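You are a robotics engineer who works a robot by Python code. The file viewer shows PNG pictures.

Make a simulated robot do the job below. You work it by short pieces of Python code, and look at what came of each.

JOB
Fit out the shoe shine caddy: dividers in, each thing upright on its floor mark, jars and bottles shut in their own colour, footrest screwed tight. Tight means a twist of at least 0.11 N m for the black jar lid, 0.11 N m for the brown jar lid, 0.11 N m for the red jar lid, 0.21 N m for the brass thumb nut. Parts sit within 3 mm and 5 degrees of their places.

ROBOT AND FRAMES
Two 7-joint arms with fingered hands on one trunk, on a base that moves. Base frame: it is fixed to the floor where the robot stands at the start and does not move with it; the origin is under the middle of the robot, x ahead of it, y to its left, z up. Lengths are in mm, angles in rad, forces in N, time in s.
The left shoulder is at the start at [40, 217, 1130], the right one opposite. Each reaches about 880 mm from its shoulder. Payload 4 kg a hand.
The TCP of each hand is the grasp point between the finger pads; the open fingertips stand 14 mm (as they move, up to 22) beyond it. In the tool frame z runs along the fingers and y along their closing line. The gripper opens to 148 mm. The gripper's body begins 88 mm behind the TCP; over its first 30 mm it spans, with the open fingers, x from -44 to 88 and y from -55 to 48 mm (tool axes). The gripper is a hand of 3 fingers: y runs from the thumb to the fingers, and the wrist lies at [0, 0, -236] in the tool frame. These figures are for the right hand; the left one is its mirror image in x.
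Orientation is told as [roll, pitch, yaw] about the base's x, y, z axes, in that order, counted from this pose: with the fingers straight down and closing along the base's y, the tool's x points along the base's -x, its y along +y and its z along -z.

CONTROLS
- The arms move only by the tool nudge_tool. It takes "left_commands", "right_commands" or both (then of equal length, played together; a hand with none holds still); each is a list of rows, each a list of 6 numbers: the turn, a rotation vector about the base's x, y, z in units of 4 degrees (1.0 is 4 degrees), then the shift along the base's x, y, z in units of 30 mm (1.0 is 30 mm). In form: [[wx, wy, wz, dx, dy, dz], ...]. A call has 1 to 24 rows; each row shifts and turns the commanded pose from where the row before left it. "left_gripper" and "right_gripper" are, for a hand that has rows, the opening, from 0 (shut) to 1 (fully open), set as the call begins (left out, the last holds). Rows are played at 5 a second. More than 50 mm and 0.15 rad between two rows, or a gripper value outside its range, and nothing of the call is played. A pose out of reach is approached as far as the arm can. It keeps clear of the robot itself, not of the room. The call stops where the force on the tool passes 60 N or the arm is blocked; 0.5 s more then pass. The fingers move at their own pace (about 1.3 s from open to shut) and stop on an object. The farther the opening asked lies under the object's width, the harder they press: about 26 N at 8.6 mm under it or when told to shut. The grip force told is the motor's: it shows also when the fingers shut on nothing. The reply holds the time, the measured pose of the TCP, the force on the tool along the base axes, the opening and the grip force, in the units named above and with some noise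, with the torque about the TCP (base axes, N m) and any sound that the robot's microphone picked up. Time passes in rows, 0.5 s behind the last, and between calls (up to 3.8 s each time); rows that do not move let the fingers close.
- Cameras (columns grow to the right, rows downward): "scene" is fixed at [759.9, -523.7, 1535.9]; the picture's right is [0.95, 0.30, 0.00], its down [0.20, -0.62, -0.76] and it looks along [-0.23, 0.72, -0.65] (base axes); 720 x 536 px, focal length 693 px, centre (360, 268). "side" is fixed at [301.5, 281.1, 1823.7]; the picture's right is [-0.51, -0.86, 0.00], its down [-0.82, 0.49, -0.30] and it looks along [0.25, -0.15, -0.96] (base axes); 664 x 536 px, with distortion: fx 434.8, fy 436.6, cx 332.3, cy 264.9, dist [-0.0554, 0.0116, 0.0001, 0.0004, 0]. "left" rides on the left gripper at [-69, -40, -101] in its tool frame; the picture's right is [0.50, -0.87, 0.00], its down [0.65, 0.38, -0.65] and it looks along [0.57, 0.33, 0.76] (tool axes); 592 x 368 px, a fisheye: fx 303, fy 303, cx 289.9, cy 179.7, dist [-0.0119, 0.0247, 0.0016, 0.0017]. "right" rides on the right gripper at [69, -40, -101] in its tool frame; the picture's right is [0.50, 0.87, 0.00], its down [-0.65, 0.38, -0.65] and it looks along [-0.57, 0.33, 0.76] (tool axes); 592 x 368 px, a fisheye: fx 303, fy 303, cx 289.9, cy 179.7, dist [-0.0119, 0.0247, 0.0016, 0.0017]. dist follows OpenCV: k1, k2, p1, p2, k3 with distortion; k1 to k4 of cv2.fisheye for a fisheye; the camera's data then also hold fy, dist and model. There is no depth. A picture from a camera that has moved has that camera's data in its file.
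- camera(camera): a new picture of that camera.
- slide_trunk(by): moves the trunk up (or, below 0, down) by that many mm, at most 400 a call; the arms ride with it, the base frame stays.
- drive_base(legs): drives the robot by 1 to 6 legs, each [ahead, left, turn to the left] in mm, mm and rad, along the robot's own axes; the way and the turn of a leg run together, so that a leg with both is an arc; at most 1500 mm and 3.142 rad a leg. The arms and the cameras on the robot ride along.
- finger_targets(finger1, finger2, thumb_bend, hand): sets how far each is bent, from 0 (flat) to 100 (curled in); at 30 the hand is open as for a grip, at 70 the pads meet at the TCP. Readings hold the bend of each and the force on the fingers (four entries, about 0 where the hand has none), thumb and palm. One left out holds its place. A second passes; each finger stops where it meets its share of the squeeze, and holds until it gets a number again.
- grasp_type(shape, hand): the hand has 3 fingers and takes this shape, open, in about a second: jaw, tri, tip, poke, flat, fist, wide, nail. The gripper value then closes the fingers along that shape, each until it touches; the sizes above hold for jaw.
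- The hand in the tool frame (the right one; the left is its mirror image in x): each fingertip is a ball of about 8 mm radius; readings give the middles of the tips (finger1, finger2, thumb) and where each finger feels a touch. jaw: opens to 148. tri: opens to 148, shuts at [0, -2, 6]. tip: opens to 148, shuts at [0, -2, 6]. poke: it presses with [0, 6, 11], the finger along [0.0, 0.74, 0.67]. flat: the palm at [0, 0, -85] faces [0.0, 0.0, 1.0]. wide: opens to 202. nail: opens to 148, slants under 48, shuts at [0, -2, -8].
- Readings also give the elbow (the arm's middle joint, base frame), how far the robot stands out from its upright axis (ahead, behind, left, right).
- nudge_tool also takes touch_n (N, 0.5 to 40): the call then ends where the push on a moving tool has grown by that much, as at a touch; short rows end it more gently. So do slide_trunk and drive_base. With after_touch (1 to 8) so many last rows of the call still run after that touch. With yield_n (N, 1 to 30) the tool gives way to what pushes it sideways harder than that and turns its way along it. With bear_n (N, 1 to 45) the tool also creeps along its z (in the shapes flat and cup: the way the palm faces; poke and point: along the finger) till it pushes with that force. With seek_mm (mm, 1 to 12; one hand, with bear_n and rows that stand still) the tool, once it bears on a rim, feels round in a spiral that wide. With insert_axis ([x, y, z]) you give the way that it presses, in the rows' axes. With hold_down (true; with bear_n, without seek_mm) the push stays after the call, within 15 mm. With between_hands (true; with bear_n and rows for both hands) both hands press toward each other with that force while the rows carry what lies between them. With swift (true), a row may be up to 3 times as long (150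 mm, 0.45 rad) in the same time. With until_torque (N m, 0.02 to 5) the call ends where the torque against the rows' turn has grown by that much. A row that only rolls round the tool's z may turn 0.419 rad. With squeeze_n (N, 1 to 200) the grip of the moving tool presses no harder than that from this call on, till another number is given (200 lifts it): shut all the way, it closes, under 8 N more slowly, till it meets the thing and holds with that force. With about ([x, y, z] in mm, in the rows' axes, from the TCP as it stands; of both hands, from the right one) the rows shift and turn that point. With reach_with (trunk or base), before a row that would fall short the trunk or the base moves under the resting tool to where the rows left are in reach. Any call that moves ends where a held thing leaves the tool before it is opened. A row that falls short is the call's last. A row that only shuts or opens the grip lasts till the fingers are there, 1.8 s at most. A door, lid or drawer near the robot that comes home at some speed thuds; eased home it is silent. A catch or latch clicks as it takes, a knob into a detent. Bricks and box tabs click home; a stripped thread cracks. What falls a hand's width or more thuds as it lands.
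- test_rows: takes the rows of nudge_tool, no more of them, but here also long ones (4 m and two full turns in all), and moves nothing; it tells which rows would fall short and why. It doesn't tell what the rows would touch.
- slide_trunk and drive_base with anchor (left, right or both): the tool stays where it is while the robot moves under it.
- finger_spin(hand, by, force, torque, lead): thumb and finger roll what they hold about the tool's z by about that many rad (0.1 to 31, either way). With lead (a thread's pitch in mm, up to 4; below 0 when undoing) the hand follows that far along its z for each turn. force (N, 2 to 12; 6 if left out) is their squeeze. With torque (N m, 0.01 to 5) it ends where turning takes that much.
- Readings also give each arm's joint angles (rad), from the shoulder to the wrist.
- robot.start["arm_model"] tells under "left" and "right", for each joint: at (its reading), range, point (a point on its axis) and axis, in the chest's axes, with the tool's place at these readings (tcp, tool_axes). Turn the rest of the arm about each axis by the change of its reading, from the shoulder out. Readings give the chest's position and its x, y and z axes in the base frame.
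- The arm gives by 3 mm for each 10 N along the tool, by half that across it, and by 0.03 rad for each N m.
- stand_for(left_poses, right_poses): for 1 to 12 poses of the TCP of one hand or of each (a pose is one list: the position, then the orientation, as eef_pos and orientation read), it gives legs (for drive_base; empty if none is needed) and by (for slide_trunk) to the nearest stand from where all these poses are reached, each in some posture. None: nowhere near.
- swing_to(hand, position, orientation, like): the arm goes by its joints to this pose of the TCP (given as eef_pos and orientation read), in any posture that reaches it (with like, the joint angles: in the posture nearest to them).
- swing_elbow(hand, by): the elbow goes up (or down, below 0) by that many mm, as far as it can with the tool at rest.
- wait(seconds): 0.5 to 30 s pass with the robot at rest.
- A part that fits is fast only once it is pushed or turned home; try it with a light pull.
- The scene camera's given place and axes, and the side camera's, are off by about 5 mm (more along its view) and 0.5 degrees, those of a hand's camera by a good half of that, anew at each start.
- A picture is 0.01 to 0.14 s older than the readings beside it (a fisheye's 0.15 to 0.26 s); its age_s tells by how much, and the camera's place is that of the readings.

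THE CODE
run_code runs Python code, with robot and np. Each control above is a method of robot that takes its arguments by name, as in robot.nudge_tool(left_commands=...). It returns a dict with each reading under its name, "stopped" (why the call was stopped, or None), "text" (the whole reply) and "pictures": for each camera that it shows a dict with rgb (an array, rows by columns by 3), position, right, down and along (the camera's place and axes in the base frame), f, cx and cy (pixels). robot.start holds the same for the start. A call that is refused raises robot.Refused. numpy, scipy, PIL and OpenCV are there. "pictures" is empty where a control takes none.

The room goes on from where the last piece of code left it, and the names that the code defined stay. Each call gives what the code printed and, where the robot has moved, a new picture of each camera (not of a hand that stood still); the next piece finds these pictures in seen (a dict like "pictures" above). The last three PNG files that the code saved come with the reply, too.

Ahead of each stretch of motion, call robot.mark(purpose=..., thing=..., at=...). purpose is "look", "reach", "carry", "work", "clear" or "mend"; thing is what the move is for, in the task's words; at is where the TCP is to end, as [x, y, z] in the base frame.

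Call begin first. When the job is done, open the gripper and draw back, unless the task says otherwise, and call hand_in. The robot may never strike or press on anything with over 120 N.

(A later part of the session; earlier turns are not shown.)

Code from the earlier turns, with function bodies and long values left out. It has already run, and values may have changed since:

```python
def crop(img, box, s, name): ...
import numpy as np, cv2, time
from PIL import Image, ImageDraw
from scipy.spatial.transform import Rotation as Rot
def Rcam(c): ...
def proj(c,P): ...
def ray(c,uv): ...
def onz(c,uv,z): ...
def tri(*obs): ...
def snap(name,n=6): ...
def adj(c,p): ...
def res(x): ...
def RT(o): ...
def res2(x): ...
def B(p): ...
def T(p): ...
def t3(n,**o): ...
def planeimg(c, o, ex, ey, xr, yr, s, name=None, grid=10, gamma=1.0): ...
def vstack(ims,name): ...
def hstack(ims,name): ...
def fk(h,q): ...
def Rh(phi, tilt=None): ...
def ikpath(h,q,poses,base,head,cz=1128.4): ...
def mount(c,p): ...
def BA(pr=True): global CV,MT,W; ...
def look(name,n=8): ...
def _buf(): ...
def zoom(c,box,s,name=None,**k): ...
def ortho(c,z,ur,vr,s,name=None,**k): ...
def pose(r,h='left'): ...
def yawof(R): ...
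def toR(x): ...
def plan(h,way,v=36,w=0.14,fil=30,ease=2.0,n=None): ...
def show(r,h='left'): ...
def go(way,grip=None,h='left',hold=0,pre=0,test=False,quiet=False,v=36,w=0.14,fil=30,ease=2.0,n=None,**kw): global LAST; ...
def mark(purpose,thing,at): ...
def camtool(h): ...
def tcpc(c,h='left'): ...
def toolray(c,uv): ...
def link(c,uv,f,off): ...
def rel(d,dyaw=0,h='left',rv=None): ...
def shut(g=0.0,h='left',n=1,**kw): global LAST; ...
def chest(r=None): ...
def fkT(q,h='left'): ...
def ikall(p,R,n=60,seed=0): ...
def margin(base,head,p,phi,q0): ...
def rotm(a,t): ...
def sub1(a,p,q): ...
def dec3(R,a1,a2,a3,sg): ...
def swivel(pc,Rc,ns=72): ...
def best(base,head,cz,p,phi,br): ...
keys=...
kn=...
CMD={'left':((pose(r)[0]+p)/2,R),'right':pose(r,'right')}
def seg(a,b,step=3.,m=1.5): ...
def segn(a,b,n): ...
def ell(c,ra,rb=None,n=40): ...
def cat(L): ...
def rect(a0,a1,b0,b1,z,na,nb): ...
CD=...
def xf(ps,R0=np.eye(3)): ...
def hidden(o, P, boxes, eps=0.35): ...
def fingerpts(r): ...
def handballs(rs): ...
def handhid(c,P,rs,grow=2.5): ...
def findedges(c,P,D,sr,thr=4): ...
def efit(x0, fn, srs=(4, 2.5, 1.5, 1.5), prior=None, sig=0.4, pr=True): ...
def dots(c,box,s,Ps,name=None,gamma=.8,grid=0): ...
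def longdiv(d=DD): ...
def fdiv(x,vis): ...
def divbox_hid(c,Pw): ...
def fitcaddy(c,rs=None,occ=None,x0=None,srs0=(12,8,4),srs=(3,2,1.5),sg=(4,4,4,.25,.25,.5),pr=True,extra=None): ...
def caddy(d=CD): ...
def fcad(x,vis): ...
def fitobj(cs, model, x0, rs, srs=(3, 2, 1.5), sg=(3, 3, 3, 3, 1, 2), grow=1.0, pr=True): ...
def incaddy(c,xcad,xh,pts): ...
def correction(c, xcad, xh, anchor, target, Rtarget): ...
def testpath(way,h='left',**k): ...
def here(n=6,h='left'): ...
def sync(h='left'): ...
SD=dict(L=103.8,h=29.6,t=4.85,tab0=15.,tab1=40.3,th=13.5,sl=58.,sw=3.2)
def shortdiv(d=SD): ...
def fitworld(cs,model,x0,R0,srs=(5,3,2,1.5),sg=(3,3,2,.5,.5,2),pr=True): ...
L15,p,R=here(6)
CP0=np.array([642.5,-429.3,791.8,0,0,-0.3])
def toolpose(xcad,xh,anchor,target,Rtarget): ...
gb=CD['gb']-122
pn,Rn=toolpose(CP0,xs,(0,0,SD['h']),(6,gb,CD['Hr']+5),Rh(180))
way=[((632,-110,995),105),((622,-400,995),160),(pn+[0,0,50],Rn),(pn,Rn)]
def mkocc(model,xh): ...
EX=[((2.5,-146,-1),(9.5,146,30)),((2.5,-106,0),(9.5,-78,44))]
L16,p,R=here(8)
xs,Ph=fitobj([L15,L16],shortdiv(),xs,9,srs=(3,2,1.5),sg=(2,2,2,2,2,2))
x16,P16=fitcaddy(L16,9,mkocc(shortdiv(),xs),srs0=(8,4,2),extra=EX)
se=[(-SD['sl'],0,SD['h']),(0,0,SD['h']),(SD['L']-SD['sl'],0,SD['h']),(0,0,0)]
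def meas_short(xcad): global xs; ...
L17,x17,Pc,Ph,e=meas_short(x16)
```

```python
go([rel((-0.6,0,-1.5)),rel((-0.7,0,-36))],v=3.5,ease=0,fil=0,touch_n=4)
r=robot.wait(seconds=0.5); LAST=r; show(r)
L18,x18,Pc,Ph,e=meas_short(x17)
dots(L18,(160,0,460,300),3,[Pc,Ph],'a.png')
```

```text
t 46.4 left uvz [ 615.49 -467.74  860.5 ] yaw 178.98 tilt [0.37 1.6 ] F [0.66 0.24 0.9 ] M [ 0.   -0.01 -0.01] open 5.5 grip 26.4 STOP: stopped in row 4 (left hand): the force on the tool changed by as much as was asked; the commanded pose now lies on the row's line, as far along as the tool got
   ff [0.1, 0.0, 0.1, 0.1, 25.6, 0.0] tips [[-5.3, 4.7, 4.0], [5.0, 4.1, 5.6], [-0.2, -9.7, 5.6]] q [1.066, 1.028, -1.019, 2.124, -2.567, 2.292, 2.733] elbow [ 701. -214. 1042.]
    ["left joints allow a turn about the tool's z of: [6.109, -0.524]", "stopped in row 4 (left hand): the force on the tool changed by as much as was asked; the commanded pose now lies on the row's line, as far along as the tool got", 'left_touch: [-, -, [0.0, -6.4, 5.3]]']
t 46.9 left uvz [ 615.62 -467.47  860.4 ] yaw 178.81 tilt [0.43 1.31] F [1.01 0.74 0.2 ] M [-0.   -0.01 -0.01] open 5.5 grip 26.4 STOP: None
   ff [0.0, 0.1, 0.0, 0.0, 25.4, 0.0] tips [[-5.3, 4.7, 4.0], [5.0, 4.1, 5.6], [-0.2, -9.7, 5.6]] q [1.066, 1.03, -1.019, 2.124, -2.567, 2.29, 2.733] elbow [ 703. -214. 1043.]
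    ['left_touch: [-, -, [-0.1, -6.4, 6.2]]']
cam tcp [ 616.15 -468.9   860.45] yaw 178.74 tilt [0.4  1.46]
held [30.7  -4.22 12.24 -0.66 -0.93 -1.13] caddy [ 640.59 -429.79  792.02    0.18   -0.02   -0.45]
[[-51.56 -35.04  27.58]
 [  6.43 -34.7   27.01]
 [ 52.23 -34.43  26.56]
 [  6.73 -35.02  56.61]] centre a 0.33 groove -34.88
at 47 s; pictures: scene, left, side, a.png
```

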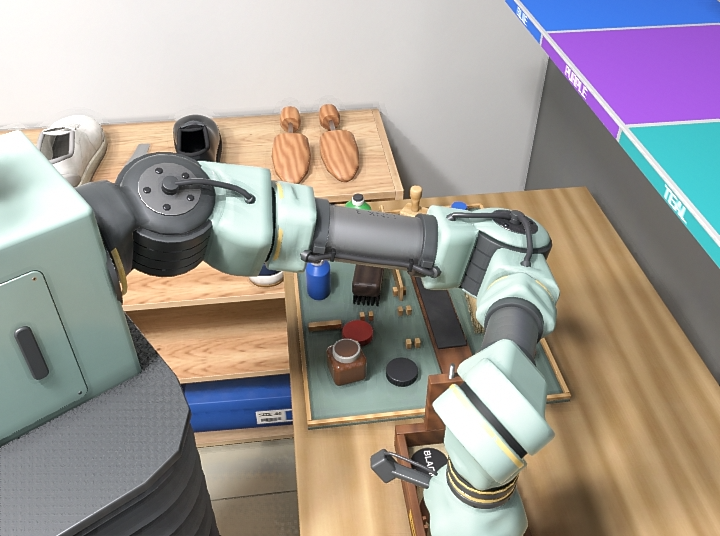

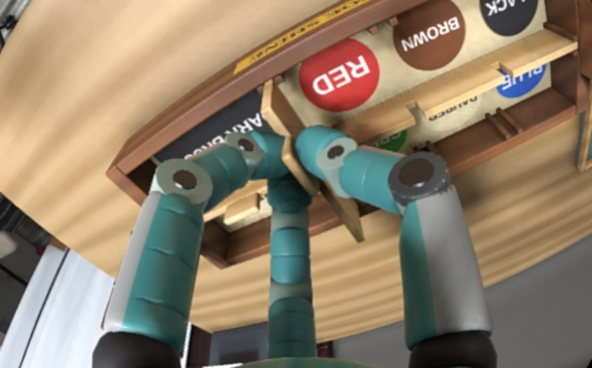

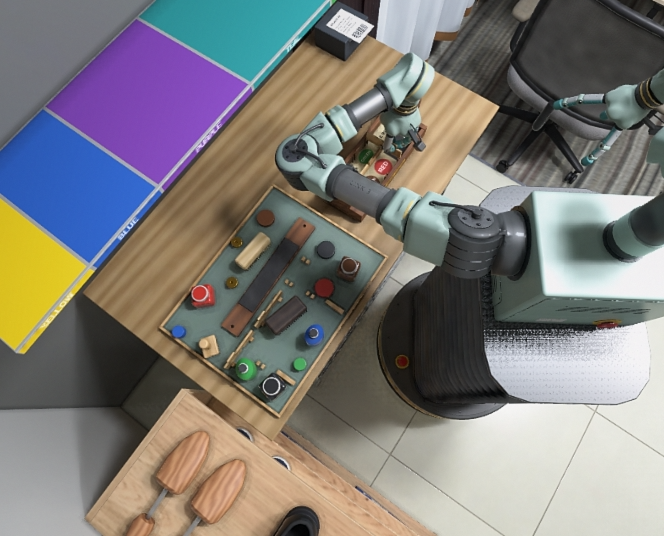

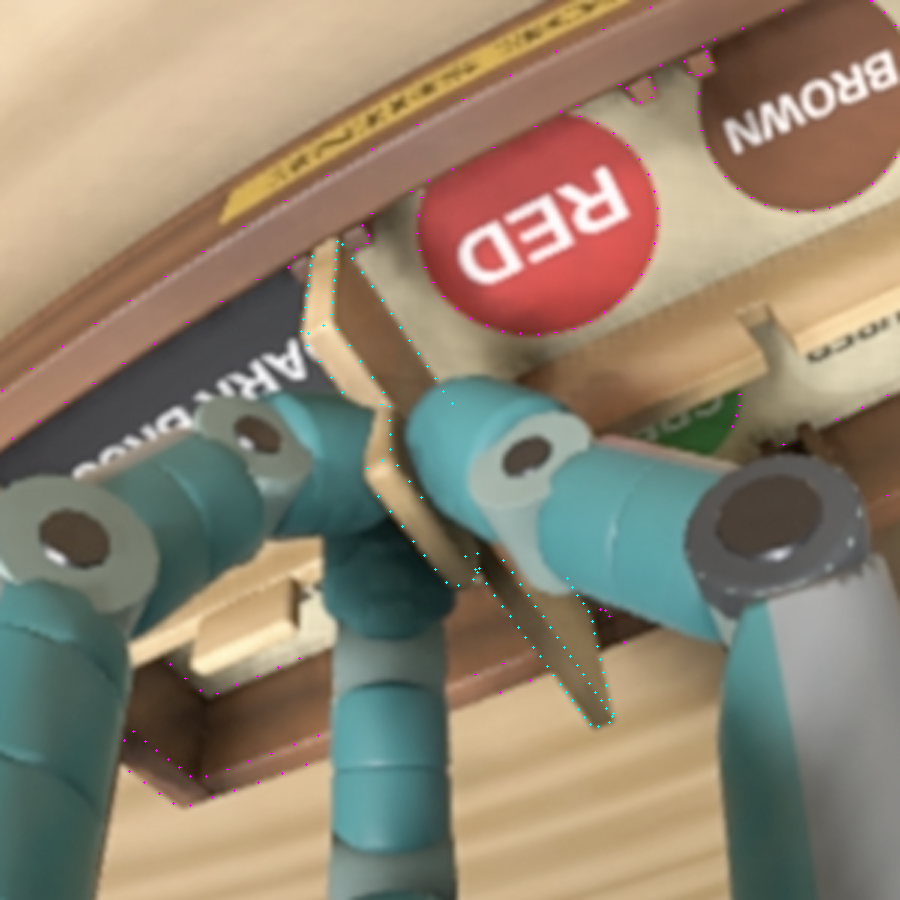

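```python
def cview(c,xcad,z,ar,br,s,gamma=.7,lines=()):
    oc,Rc=xf(xcad)
    im=planeimg(c,oc+Rc@np.array([0,0,z]),-Rc[:,1],Rc[:,0],(-br[1],-br[0]),ar,s,grid=5,gamma=gamma); d=ImageDraw.Draw(im)
    for (a0,a1,b0,b1) in lines: d.rectangle([(br[1]-max(b0,b1))*s,(ar[1]-max(a0,a1))*s,(br[1]-min(b0,b1))*s,(ar[1]-min(a0,a1))*s],outline=(255,0,255))
    return im
rb=[(-52.8,-48.7,gb+3.13,gb+7),(-52.8,-48.7,gb-3.13,gb-7)]
hstack([cview(L16,x16,29.3,(-62,-35),(-50,-20),20,lines=rb),cview(L18,x18,29.3,(-62,-35),(-50,-20),20,lines=rb)],'a.png')
hstack([cview(L18,x18,29.3,(-10,20),(10,45),18,lines=[(3.5,8.5,23,29.2)]),cview(L18,x18,29.3,(-10,20),(70,105),18,lines=[(3.5,8.5,84,90.2)])],'b.png')
```

```text
at 47 s; pictures: a.png, b.png
```

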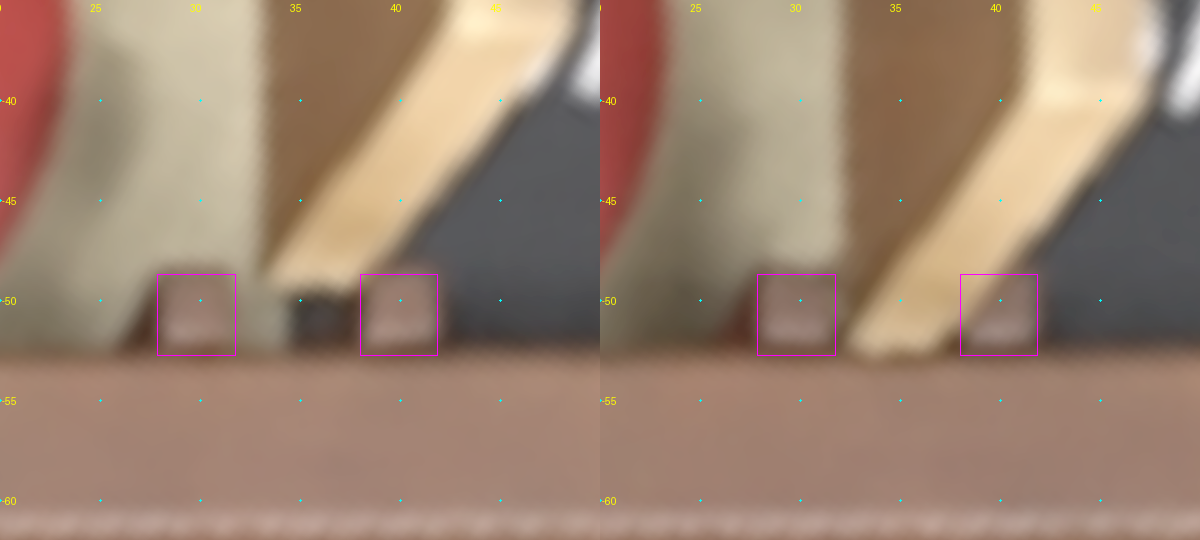

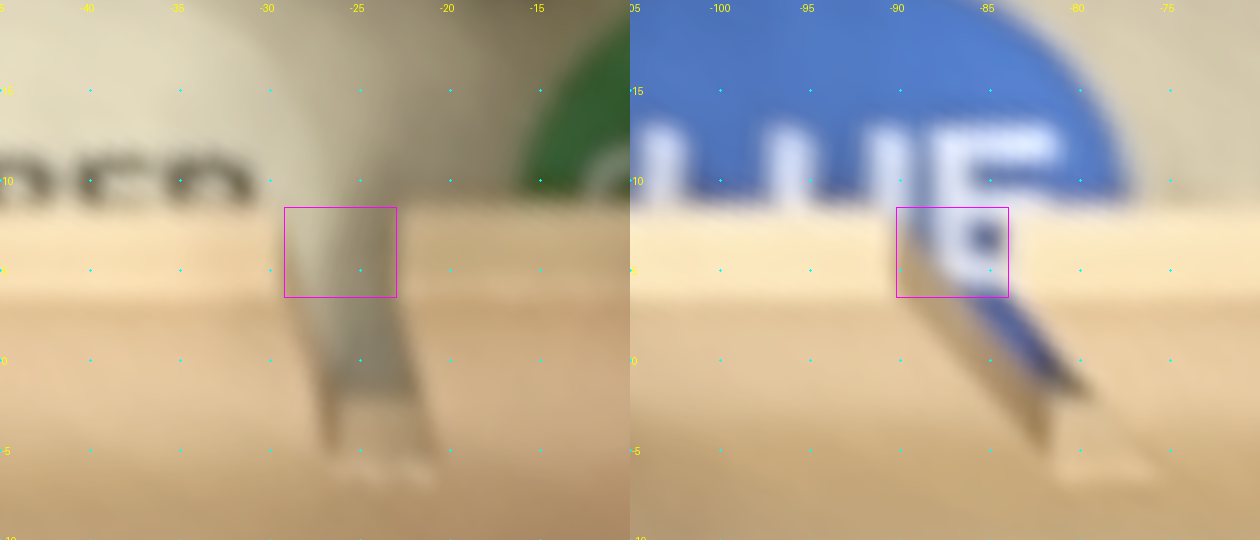

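```python
go([rel((0.7,-0.05,0.2),rv=(0,0,-0.2)),rel((0.6,-0.05,-8),rv=(0,0,-0.2))],v=1.6,ease=0,fil=0,touch_n=4)
r=robot.wait(seconds=0.5); LAST=r
L19,x19,Pc,Ph,e=meas_short(x18)
hstack([cview(L19,x19,29.3,(-62,-35),(-50,-20),16,lines=rb),dots(L19,(240,60,400,260),3,[Pc,Ph])],'a.png')
```

```text
t 48.3 left uvz [ 616.45 -468.3   859.9 ] yaw 178.81 tilt [0.54 1.36] F [ 0.77 -0.25  1.7 ] M [ 0.01 -0.02  0.  ] open 5.5 grip 25.8 STOP: stopped in row 5 (left hand): the force on the tool changed by as much as was asked; the commanded pose now lies on the row's line, as far along as the tool got
   ff [0.0, 0.0, 0.1, 0.0, 25.5, 0.0] tips [[-5.3, 4.7, 4.0], [5.0, 4.1, 5.6], [-0.2, -9.7, 5.6]] q [1.065, 1.03, -1.019, 2.122, -2.567, 2.29, 2.731] elbow [ 703. -214. 1043.]
    ["left joints allow a turn about the tool's z of: [6.109, -0.524]", "stopped in row 5 (left hand): the force on the tool changed by as much as was asked; the commanded pose now lies on the row's line, as far along as the tool got", 'left_touch: [-, -, [-0.6, -6.1, 4.4]]']
cam tcp [ 617.54 -469.37  859.46] yaw 178.90 tilt [0.48 1.45]
held [30.56 -4.2  12.58 -0.91 -1.61 -1.09] caddy [ 641.43 -430.33  791.63    0.16   -0.13   -0.3 ]
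[[-51.48 -35.03  27.39]
 [  6.51 -34.72  26.1 ]
 [ 52.3  -34.47  25.08]
 [  7.17 -34.92  55.69]] centre a 0.41 groove -34.88
at 49 s; pictures: scene, side, a.png
```

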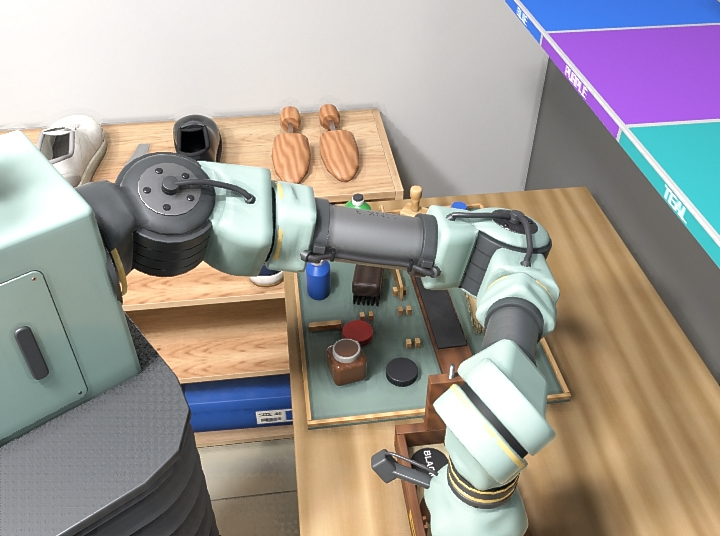

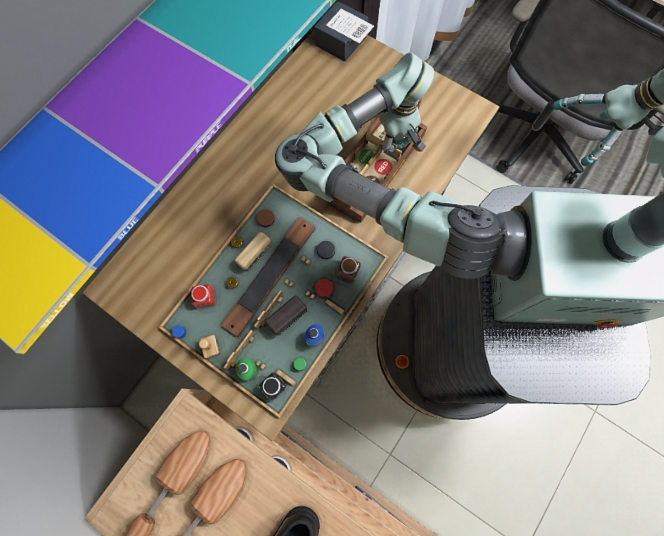

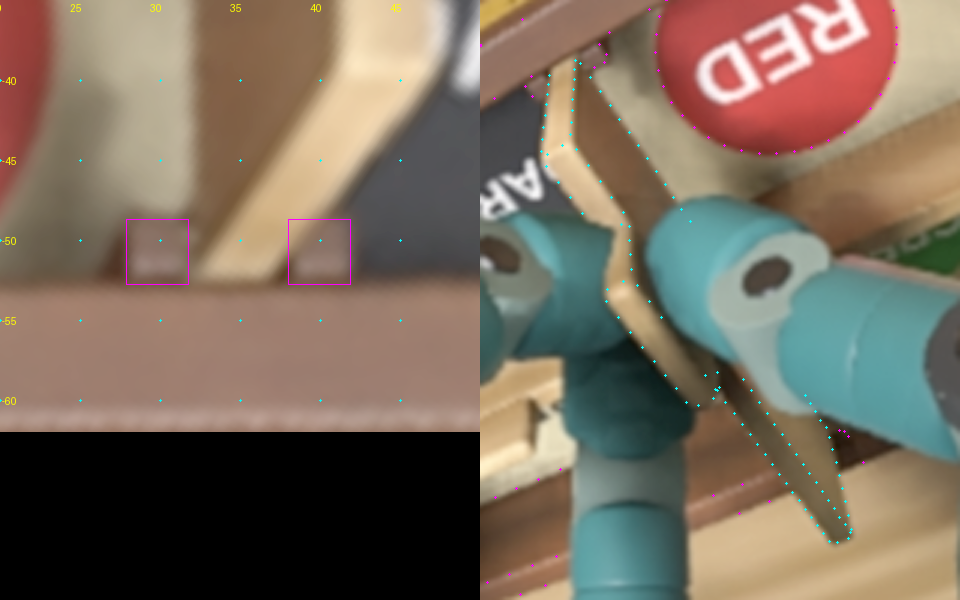

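```python
go([rel((0,0,3),rv=(0,-0.7,0))],v=2,ease=0,hold=2,quiet=True)
L20,x20,Pc,Ph,e=meas_short(x19)
hstack([cview(L20,x20,29.3,(-62,-35),(-50,-20),16,lines=rb),cview(L20,x20,59,(30,70),(-50,-20),12)],'a.png')
```

```text
cam tcp [ 616.21 -468.27  862.88] yaw 178.86 tilt [1.33 1.48]
held [30.61 -4.26 12.35 -0.62 -1.17 -1.16] caddy [ 641.75 -429.03  793.62    0.23   -0.45   -0.34]
[[-52.06 -35.04  28.52]
 [  5.94 -34.66  28.21]
 [ 51.74 -34.37  27.97]
 [  6.1  -35.    57.81]] centre a -0.16 groove -34.88
at 50 s; pictures: scene, side, a.png
```

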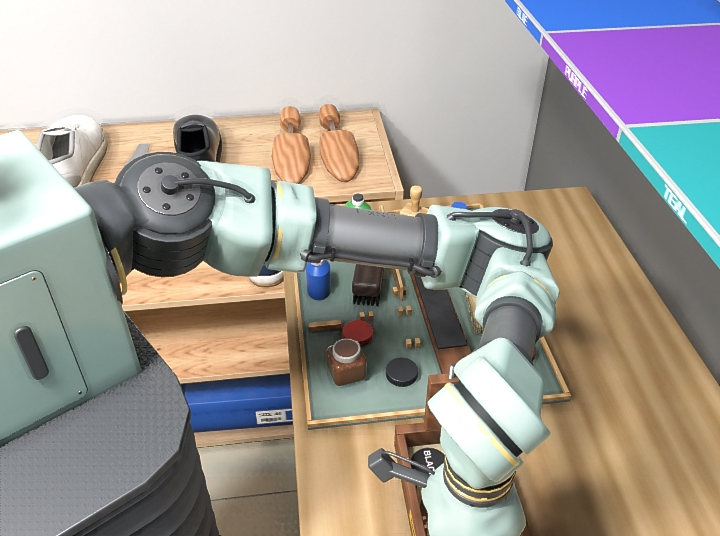

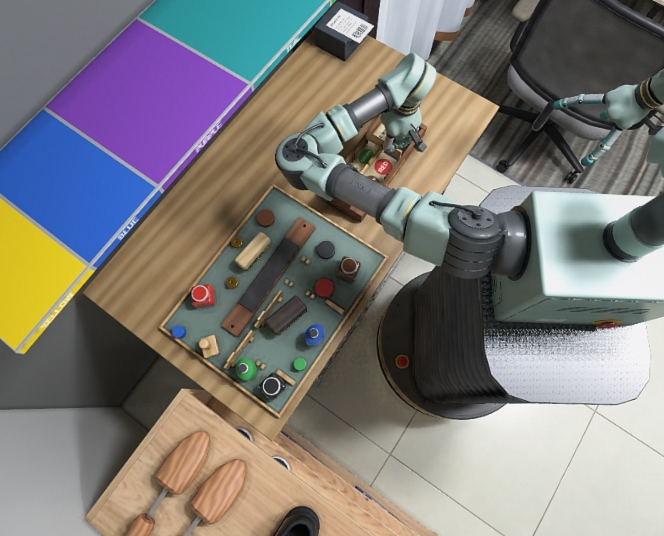

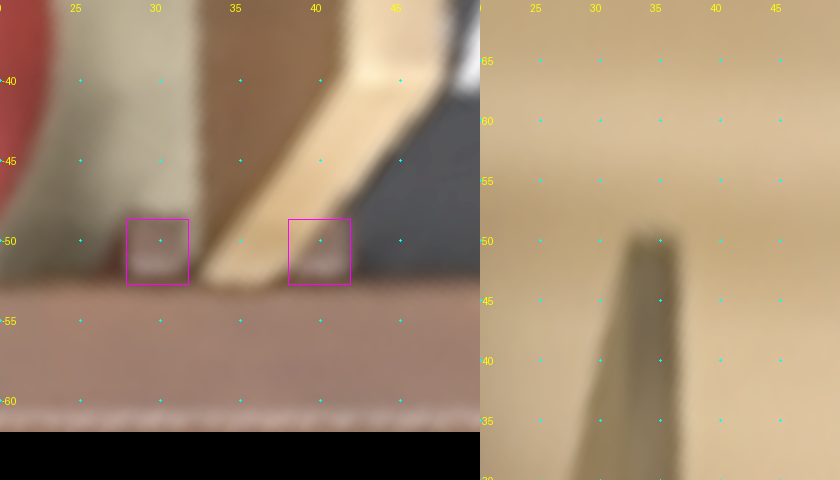

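```python
go([rel((1.45,-0.1,0.2),rv=(0,0,-0.15))],v=1.6,ease=0,hold=1,quiet=True)
go([rel((0,0,-33))],v=3.2,ease=0,touch_n=4)
r=robot.wait(seconds=0.5); LAST=r
L21,x21,Pc,Ph,e=meas_short(x20)
dots(L21,(160,0,460,300),2.5,[Pc,Ph],'a.png');
```

```text
t 52.0 left uvz [ 614.96 -467.93  856.3 ] yaw 178.75 tilt [1.35 1.35] F [-1.91 -0.54  1.1 ] M [-0.04 -0.02 -0.01] open 5.4 grip 26.0 STOP: stopped in row 5 (left hand): the force on the tool changed by as much as was asked; the commanded pose now lies on the row's line, as far along as the tool got
   ff [0.0, 0.0, 0.0, 0.0, 25.8, 0.0] tips [[-5.3, 4.7, 4.0], [5.0, 4.1, 5.6], [-0.2, -9.7, 5.6]] q [1.056, 1.028, -1.028, 2.133, -2.587, 2.283, 2.744] elbow [ 701. -214. 1040.]
    ["left joints allow a turn about the tool's z of: [6.109, -0.524]", "stopped in row 5 (left hand): the force on the tool changed by as much as was asked; the commanded pose now lies on the row's line, as far along as the tool got", 'left_touch: [-, -, [0.3, -5.8, 5.5]]']
cam tcp [ 614.97 -468.01  856.22] yaw 178.87 tilt [1.39 1.39]
held [30.85 -4.   10.88 -0.69  2.09 -0.93] caddy [ 639.57 -429.26  792.67    0.19   -0.18   -0.31]
[[-49.27 -34.71  20.72]
 [  8.63 -34.63  24.05]
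 [ 54.36 -34.56  26.67]
 [  6.94 -34.88  53.6 ]] centre a 2.54 groove -34.88
at 52 s; pictures: scene, left, side, a.png
```

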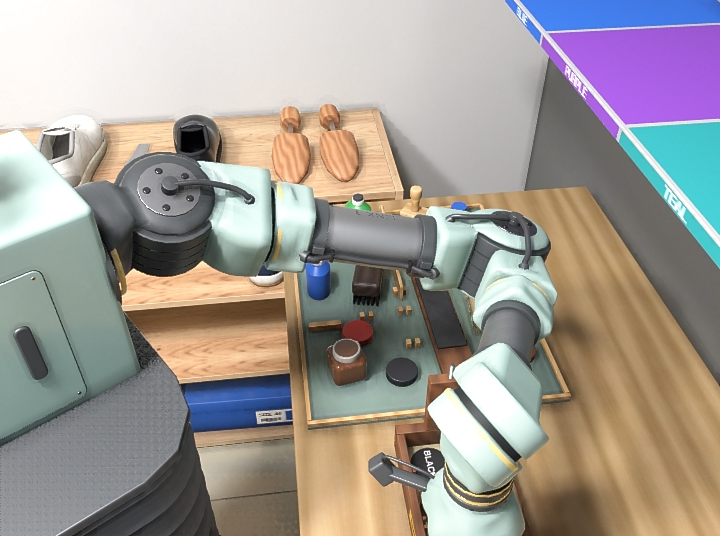

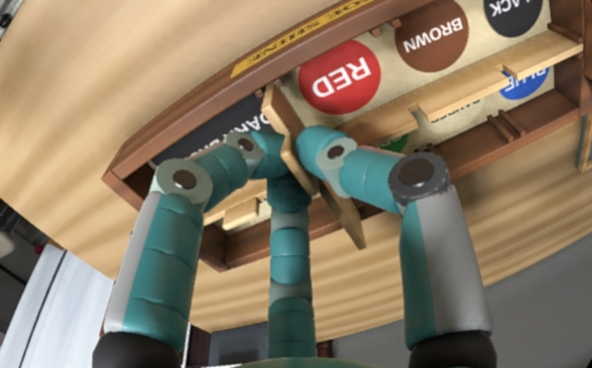

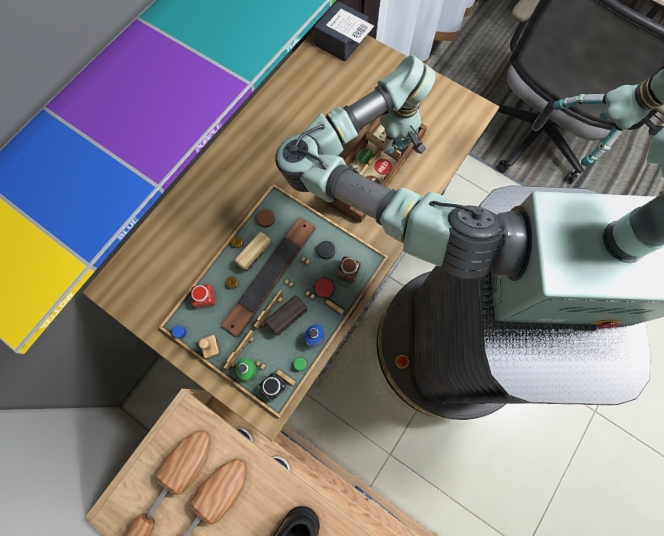

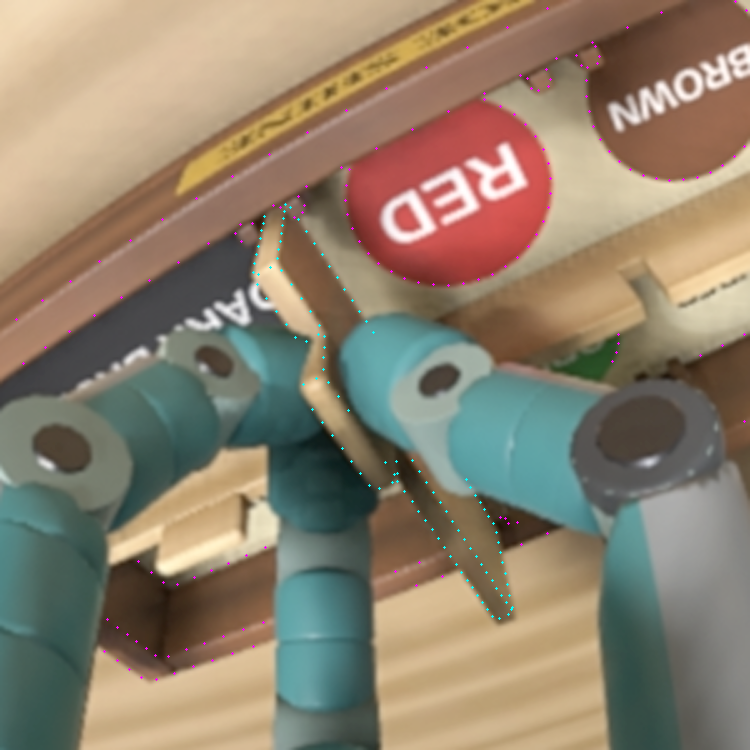

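```python
go([rel((0.1,-0.1,0.3),rv=(0,2.2,0))],w=0.012,ease=0,hold=2)
L22,x22,Pc,Ph,e=meas_short(x21)
```

```text
t 53.7 left uvz [ 615.5  -467.96  856.7 ] yaw 178.93 tilt [-0.72  1.33] F [-4.16 -0.16  3.  ] M [ 0.01 -0.04  0.02] open 5.4 grip 26.3 STOP: None
   ff [0.0, 0.0, 0.0, 0.0, 25.9, 0.1] tips [[-5.3, 4.7, 4.0], [5.0, 4.1, 5.6], [-0.2, -9.7, 5.6]] q [1.038, 1.035, -1.0, 2.108, -2.546, 2.264, 2.726] elbow [ 703. -210. 1038.]
    ["left joints allow a turn about the tool's z of: [6.109, -0.524]", 'left_touch: [-, -, [0.0, -5.6, 4.1]]']
cam tcp [ 616.59 -468.09  856.39] yaw 178.85 tilt [-0.78  1.12]
held [30.69 -4.01  9.79 -0.45  4.22 -1.01] caddy [ 640.47 -429.47  792.62    0.07   -0.05   -0.32]
[[-49.17 -34.75  20.7 ]
 [  8.73 -34.64  24.12]
 [ 54.45 -34.55  26.82]
 [  6.99 -34.93  53.66]] centre a 2.64 groove -34.88
at 54 s; pictures: scene, side
```

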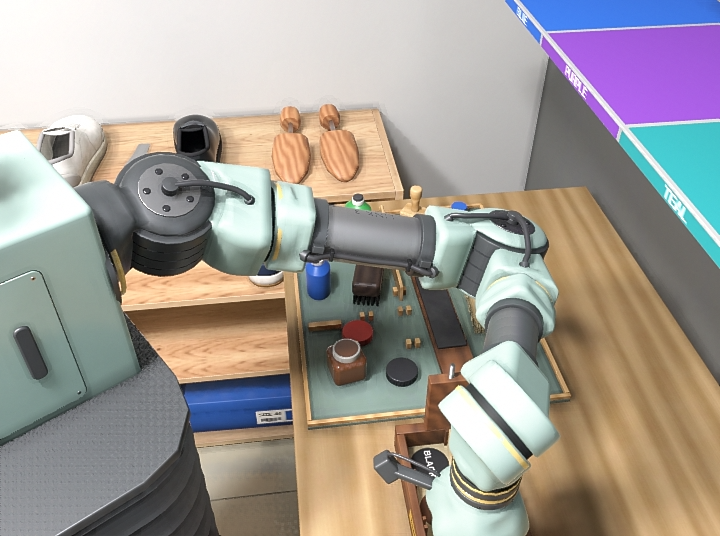

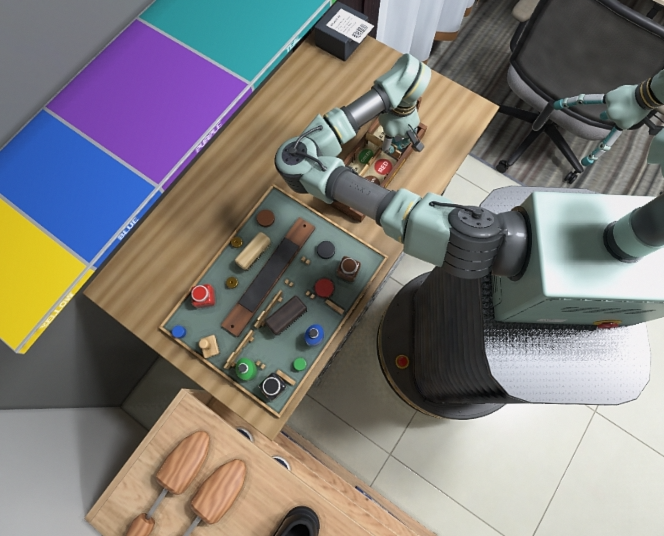

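```python
go([rel((-0.8,0,2.6),rv=(0,0.3,0)),rel((-0.6,0,2.8),rv=(0,1.6,0))],v=1.3,w=0.012,fil=0,ease=0,hold=2)
L23,x23,Pc,Ph,e=meas_short(x22)
```

```text
t 55.0 left uvz [ 616.51 -469.1   858.8 ] yaw 178.87 tilt [-2.38  1.36] F [ 0.27  0.1  -0.3 ] M [ 0.01 -0.04  0.  ] open 5.4 grip 26.3 STOP: None
   ff [0.1, 0.0, 0.0, 0.0, 25.8, 0.0] tips [[-5.3, 4.7, 4.0], [5.0, 4.1, 5.6], [-0.2, -9.7, 5.6]] q [1.04, 1.035, -0.988, 2.089, -2.519, 2.265, 2.71] elbow [ 701. -207. 1038.]
    ["left joints allow a turn about the tool's z of: [6.109, -0.524]", 'left_touch: [-, -, [-0.5, -5.3, 5.2]]']
cam tcp [ 617.37 -468.3   858.22] yaw 178.86 tilt [-2.41  1.42]
held [30.57 -4.25 10.62 -0.6   1.12 -0.87] caddy [ 640.7  -429.39  792.23    0.14    0.08   -0.39]
[[-51.61 -34.58  25.92]
 [  6.38 -34.49  24.68]
 [ 52.17 -34.42  23.7 ]
 [  7.01 -34.83  54.27]] centre a 0.28 groove -34.88
at 55 s; pictures: scene, side
```

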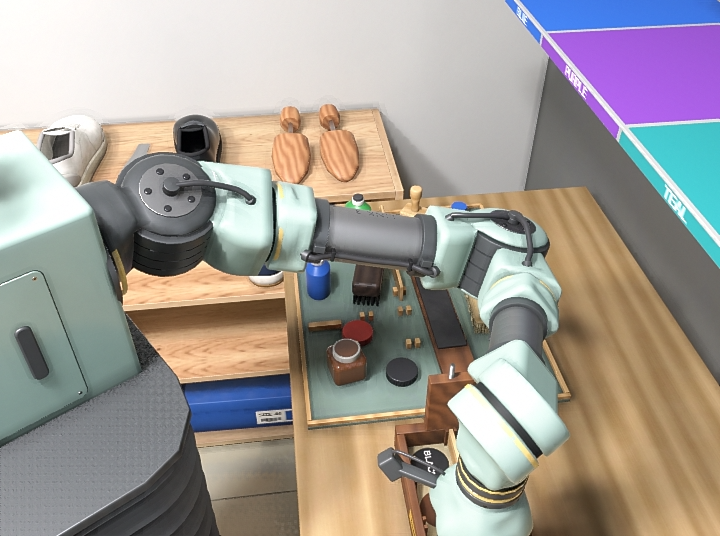

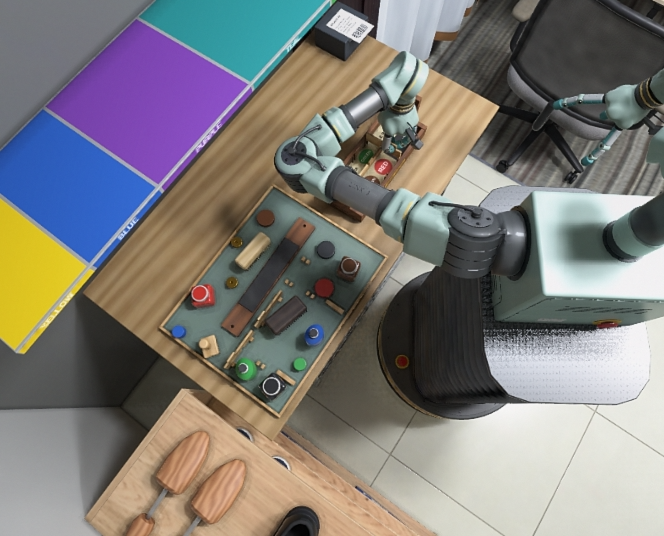

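```python
go([rel((-0.1,-0.1,-4),rv=(0,-0.5,0)),rel((-0.1,-0.1,-30),rv=(0,-0.7,0))],v=3.2,ease=0,fil=0,touch_n=5)
r=robot.wait(seconds=0.5); LAST=r
L24,x24,Pc,Ph,e=meas_short(x23)
dots(L24,(160,0,460,300),2.5,[Pc,Ph],'a.png');
```

```text
t 57.8 left uvz [ 616.6  -468.92  832.2 ] yaw 178.81 tilt [-1.91  1.64] F [1.42 0.44 1.9 ] M [-0.   -0.01  0.02] open 5.0 grip 25.9 STOP: stopped in row 10 (left hand): the force on the tool changed by as much as was asked; the commanded pose now lies on the row's line, as far along as the tool got
   ff [0.0, 0.0, 0.1, 0.0, 25.9, 0.0] tips [[-5.3, 4.7, 4.0], [5.0, 4.1, 5.6], [-0.2, -9.7, 5.6]] q [0.974, 1.028, -0.991, 2.08, -2.548, 2.204, 2.731] elbow [ 699. -210. 1023.]
    ["left joints allow a turn about the tool's z of: [6.109, -0.524]", "stopped in row 10 (left hand): the force on the tool changed by as much as was asked; the commanded pose now lies on the row's line, as far along as the tool got", 'left_touch: [-, -, [-0.2, -6.1, 5.1]]']
cam tcp [ 617.08 -467.43  832.63] yaw 178.75 tilt [-1.88  1.54]
held [30.93 -4.09 10.4  -0.6   2.12 -0.93] caddy [ 641.04 -428.45  793.17    0.25   -0.06   -0.44]
[[-50.92 -34.84  -1.48]
 [  7.08 -34.76  -1.31]
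 [ 52.88 -34.7   -1.17]
 [  6.99 -35.1   28.29]] centre a 0.98 groove -34.88
at 58 s; pictures: scene, left, side, a.png
```

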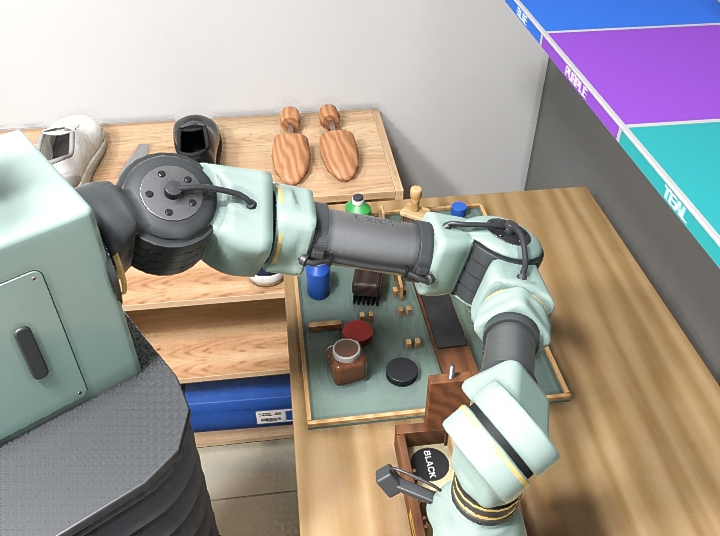

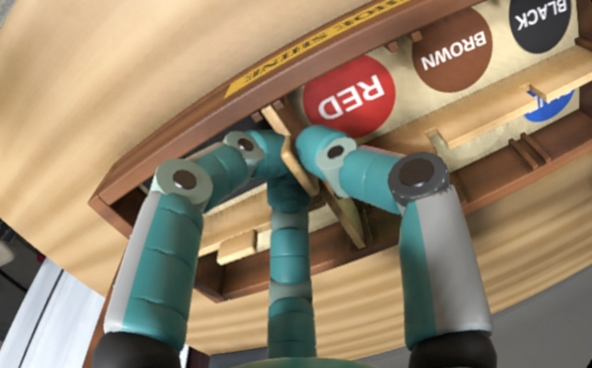

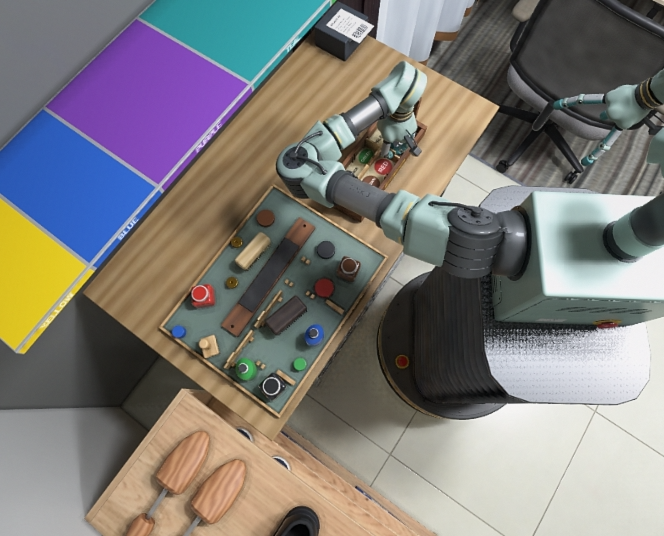

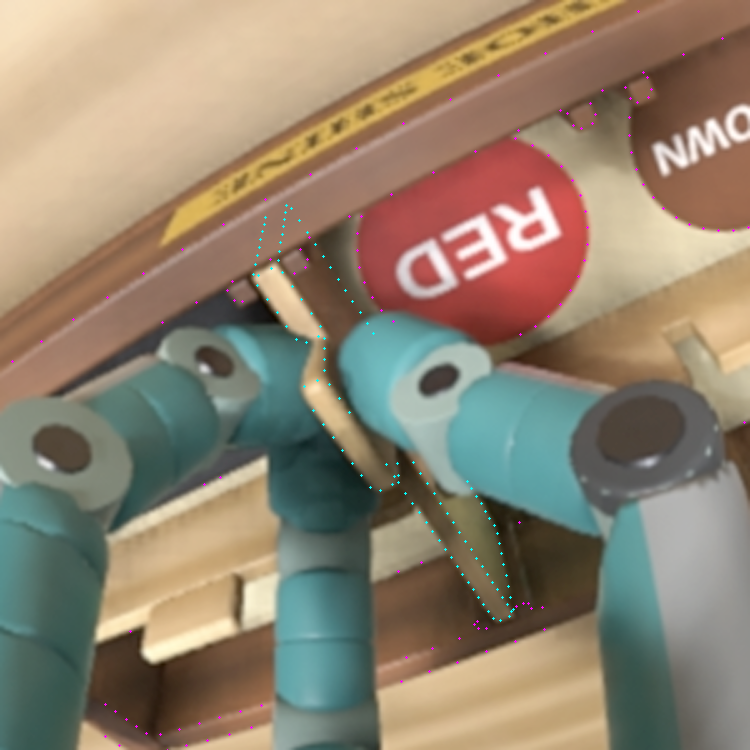

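```python
sync(); sync('right')
bc=T(list(LAST['robot x, y, heading'][:2])+[0]); hd=np.degrees(LAST['robot x, y, heading'][2])-25; print(bc,hd)
def robotpt(x,y,z): return bc+Rot.from_euler('z',hd,degrees=True).as_matrix()@np.array([x,y,0])+[0,0,z]
wl=[(CMD['left'][0]+[0,0,40],None),((620,-440,975),135)]
wr=[(robotpt(315,-200,965),hd+30)]
rl,(Pl,Rl)=plan('left',wl,n=8,fil=15); rr,(Pr,Rr_)=plan('right',wr,n=10); rl=[[0.]*6]*2+rl
print(robot.test_rows(left_commands=rl,right_commands=rr)['text']); print(np.abs(np.array(rl)).max(0),np.abs(np.array(rr)).max(0),wr)
for head in (-18,-22,-26):
    print(head,' '.join('%s %.2f'%(n,best((143,-291),head,1129,p_,ph,-1)[0]) for n,(p_,ph) in zip(kn,keys)))
```

```text
[ 143.37 -290.73    0.  ] -57.94507322002233
every row is in reach
left fingertips at the last pose, as now bent (base frame): [[741.0, -140.0, 970.0], [751.0, -143.0, 969.0], [751.0, -128.0, 969.0]]
right fingertips at the last pose, as now bent (base frame): [[340.0, -497.0, 959.0], [481.0, -504.0, 959.0], [404.0, -623.0, 959.0]]
[0.07 0.1  2.18 0.06 0.18 0.86] [0.3  0.55 0.1  0.48 0.04 0.02] [(array([ 141.04, -663.85,  965.  ]), np.float64(-27.94507322002233))]
-18 longdiv 0.53 farstud 0.14 darkpl 0.39 palepl 0.37 green 0.59 black 0.57 njar 0.08 rlid 0.20 bbot 0.09 nlid 0.46 nut2 0.45 bcap 0.22 rjar 0.54 kjar 0.46 gcap 0.25 div1 0.55 via 0.31
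-22 longdiv 0.53 farstud 0.27 darkpl 0.48 palepl 0.46 green 0.58 black 0.54 njar 0.03 rlid 0.16 bbot 0.06 nlid 0.45 nut2 0.46 bcap 0.29 rjar 0.56 kjar 0.45 gcap 0.23 div1 0.57 via 0.37
-26 longdiv 0.53 farstud 0.38 darkpl 0.54 palepl 0.54 green 0.58 black 0.48 njar -0.02 rlid 0.12 bbot 0.04 nlid 0.44 nut2 0.48 bcap 0.35 rjar 0.57 kjar 0.45 gcap 0.22 div1 0.59 via 0.34
at 58 s; pictures: scene, side
```

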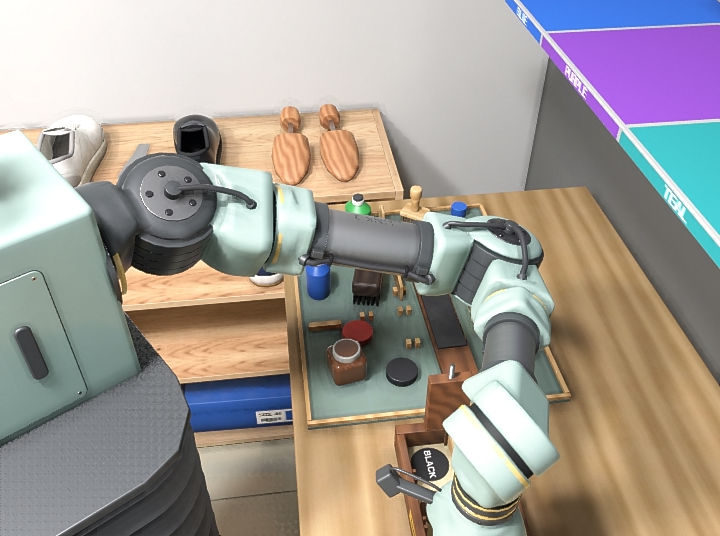

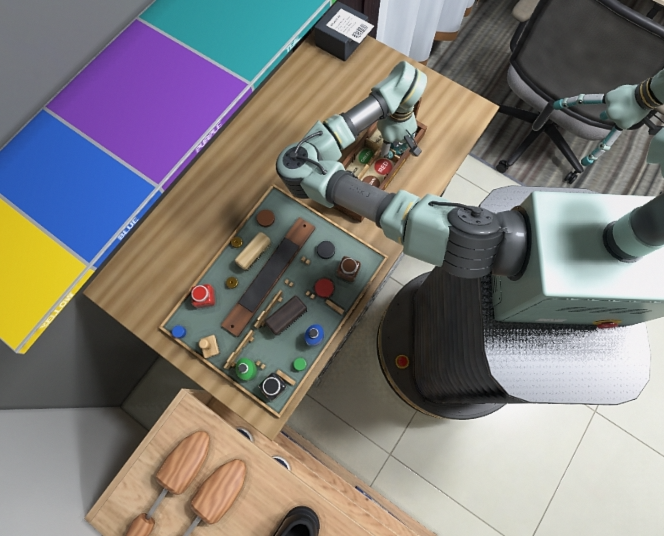

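```python
rl,(Pl,Rl)=plan('left',wl,n=9,fil=15); rr,(Pr,Rr_)=plan('right',wr,n=11); rl=[[0.]*6]*2+rl
mark('clear','cross divider',(620,-440,975))
r=robot.nudge_tool(left_commands=rl,right_commands=rr,left_gripper=0.085); LAST=r; show(r)
mark('reach','cross divider',(632.5,66,860))
r=robot.drive_base(legs=[[0,0,float(np.radians(40))]]); LAST=r; show(r); show(r,'right')
print(T(list(r['robot x, y, heading'][:2])+[0]),np.degrees(r['robot x, y, heading'][2])-25)
sync(); sync('right')
for vt,vg in [(67,-403.5),(182,-342.5)]:
    testpath([((636,vt,930),90),((636,vt,826),90),((636,vt,900),90),((630,-200,990),125),((618,vg,930),180),((618,vg,834),180)])
```

```text
t 60.9 left uvz [ 619.84 -440.2   974.9 ] yaw 134.86 tilt [-0.08  0.16] F [ 0.77 -0.47 -0.4 ] M [-0.04  0.02  0.01] open 13.9 grip 0.0 STOP: None
   ff [0.0, 0.0, 0.0, 0.1, 0.0, 0.1] tips [[-12.2, 6.3, 4.7], [11.6, 7.1, 5.6], [0.1, -14.4, 5.5]] q [1.456, 1.14, -1.122, 2.161, -2.332, 2.407, 1.916] elbow [ 711. -190. 1123.]
    ["left joints allow a turn about the tool's z of: [5.061, -1.396]", "right joints allow a turn about the tool's z of: [1.396, -5.061]"]
t 63.1 left uvz [600.41 -90.97 973.2 ] yaw 175.60 tilt [-0.11  0.01] F [ 0.04  0.31 -0.4 ] M [-0.01  0.02  0.01] open 13.9 grip 0.1 STOP: None
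   ff [0.1, 0.0, 0.0, 0.0, 0.0, 0.0] tips [[-12.2, 6.3, 4.7], [11.6, 7.1, 5.6], [0.1, -14.4, 5.5]] q [1.454, 1.141, -1.121, 2.162, -2.332, 2.405, 1.918] elbow [ 509.  157. 1124.]
t 63.1 right uvz [ 384.41 -572.39  965.  ] yaw 12.59 tilt [ 0.07 -0.04] F [ 0.78 -0.69  0.5 ] M [ 0.    0.   -0.01] open 148.0 grip 0.0 STOP: None
   ff [0.0, 0.1, 0.1, 0.0, 0.0, 0.0] tips [[71.1, 41.1, 6.0], [-71.0, 41.0, 5.6], [0.2, -82.1, 6.0]] q [1.663, 0.859, -1.367, 2.466, -2.035, 2.091, 1.965] elbow [ 282. -832. 1159.]
[ 143.37 -292.61    0.  ] -17.436957104273134
11 every row is in reach
12 every row is in reach
at 63 s; pictures: scene, right, left, side
```

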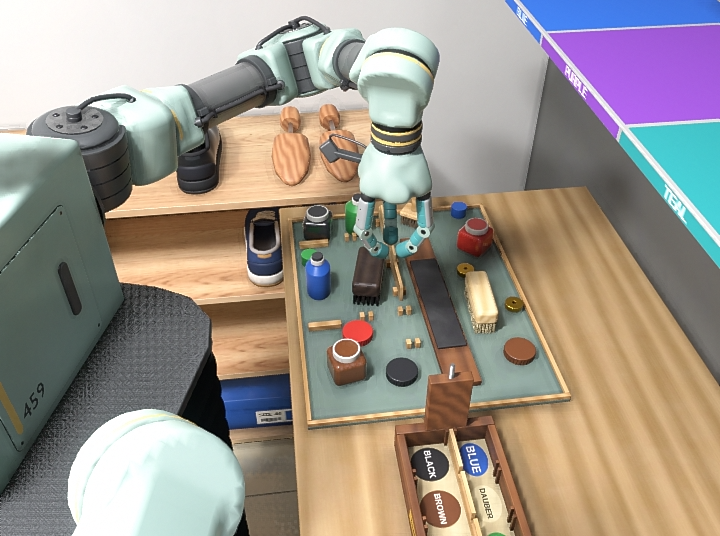

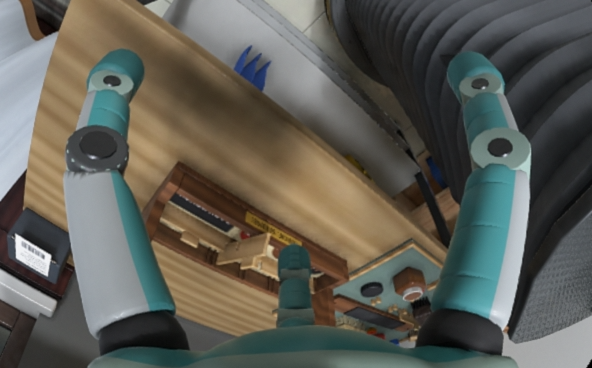

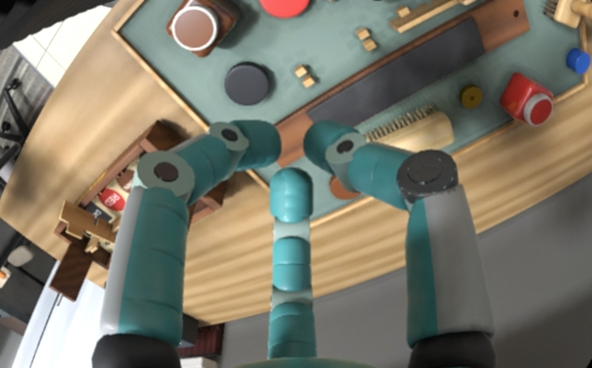

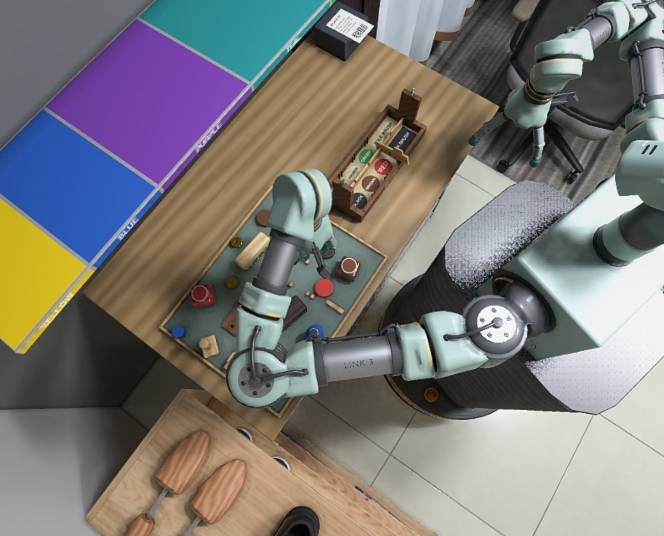

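```python
r=robot.wait(seconds=0.5); LAST=r
D2=look('side',12); R2=look('right',12); L25=look('left',8); S25=look('scene',4)
zoom(D2,(345,110,425,190),12,'a.png',gamma=.8)
zoom(R2,(170,190,320,310),8,'b.png',gamma=.7)
zoom(L25,(40,170,140,280),9,'c.png',gamma=.7)
print(np.array(rl).round(2)); print(Pl)
```

```text
[[ 0.    0.    0.    0.    0.    0.  ]
 [ 0.    0.    0.    0.    0.    0.  ]
 [ 0.    0.    0.   -0.   -0.    0.37]
 [ 0.    0.    0.   -0.    0.01  0.75]
 [-0.05 -0.07 -1.61 -0.04  0.12  0.72]
 [-0.06 -0.09 -1.86 -0.05  0.15  0.58]
 [-0.06 -0.09 -1.86 -0.05  0.15  0.58]
 [-0.06 -0.09 -1.86 -0.05  0.15  0.58]
 [-0.06 -0.09 -1.86 -0.05  0.15  0.58]
 [-0.04 -0.06 -1.24 -0.03  0.1   0.39]
 [-0.02 -0.03 -0.62 -0.02  0.05  0.19]]
[[ 616.86 -468.13  832.41]
 [ 616.86 -468.13  843.59]
 [ 616.88 -467.92  865.94]
 [ 617.32 -464.    887.48]
 [ 617.86 -459.2   904.99]
 [ 618.39 -454.4   922.49]
 [ 618.93 -449.6   939.99]
 [ 619.46 -444.8   957.5 ]
 [ 619.82 -441.6   969.17]
 [ 620.   -440.    975.  ]]
at 64 s; pictures: scene, side, a.png, b.png, c.png
```

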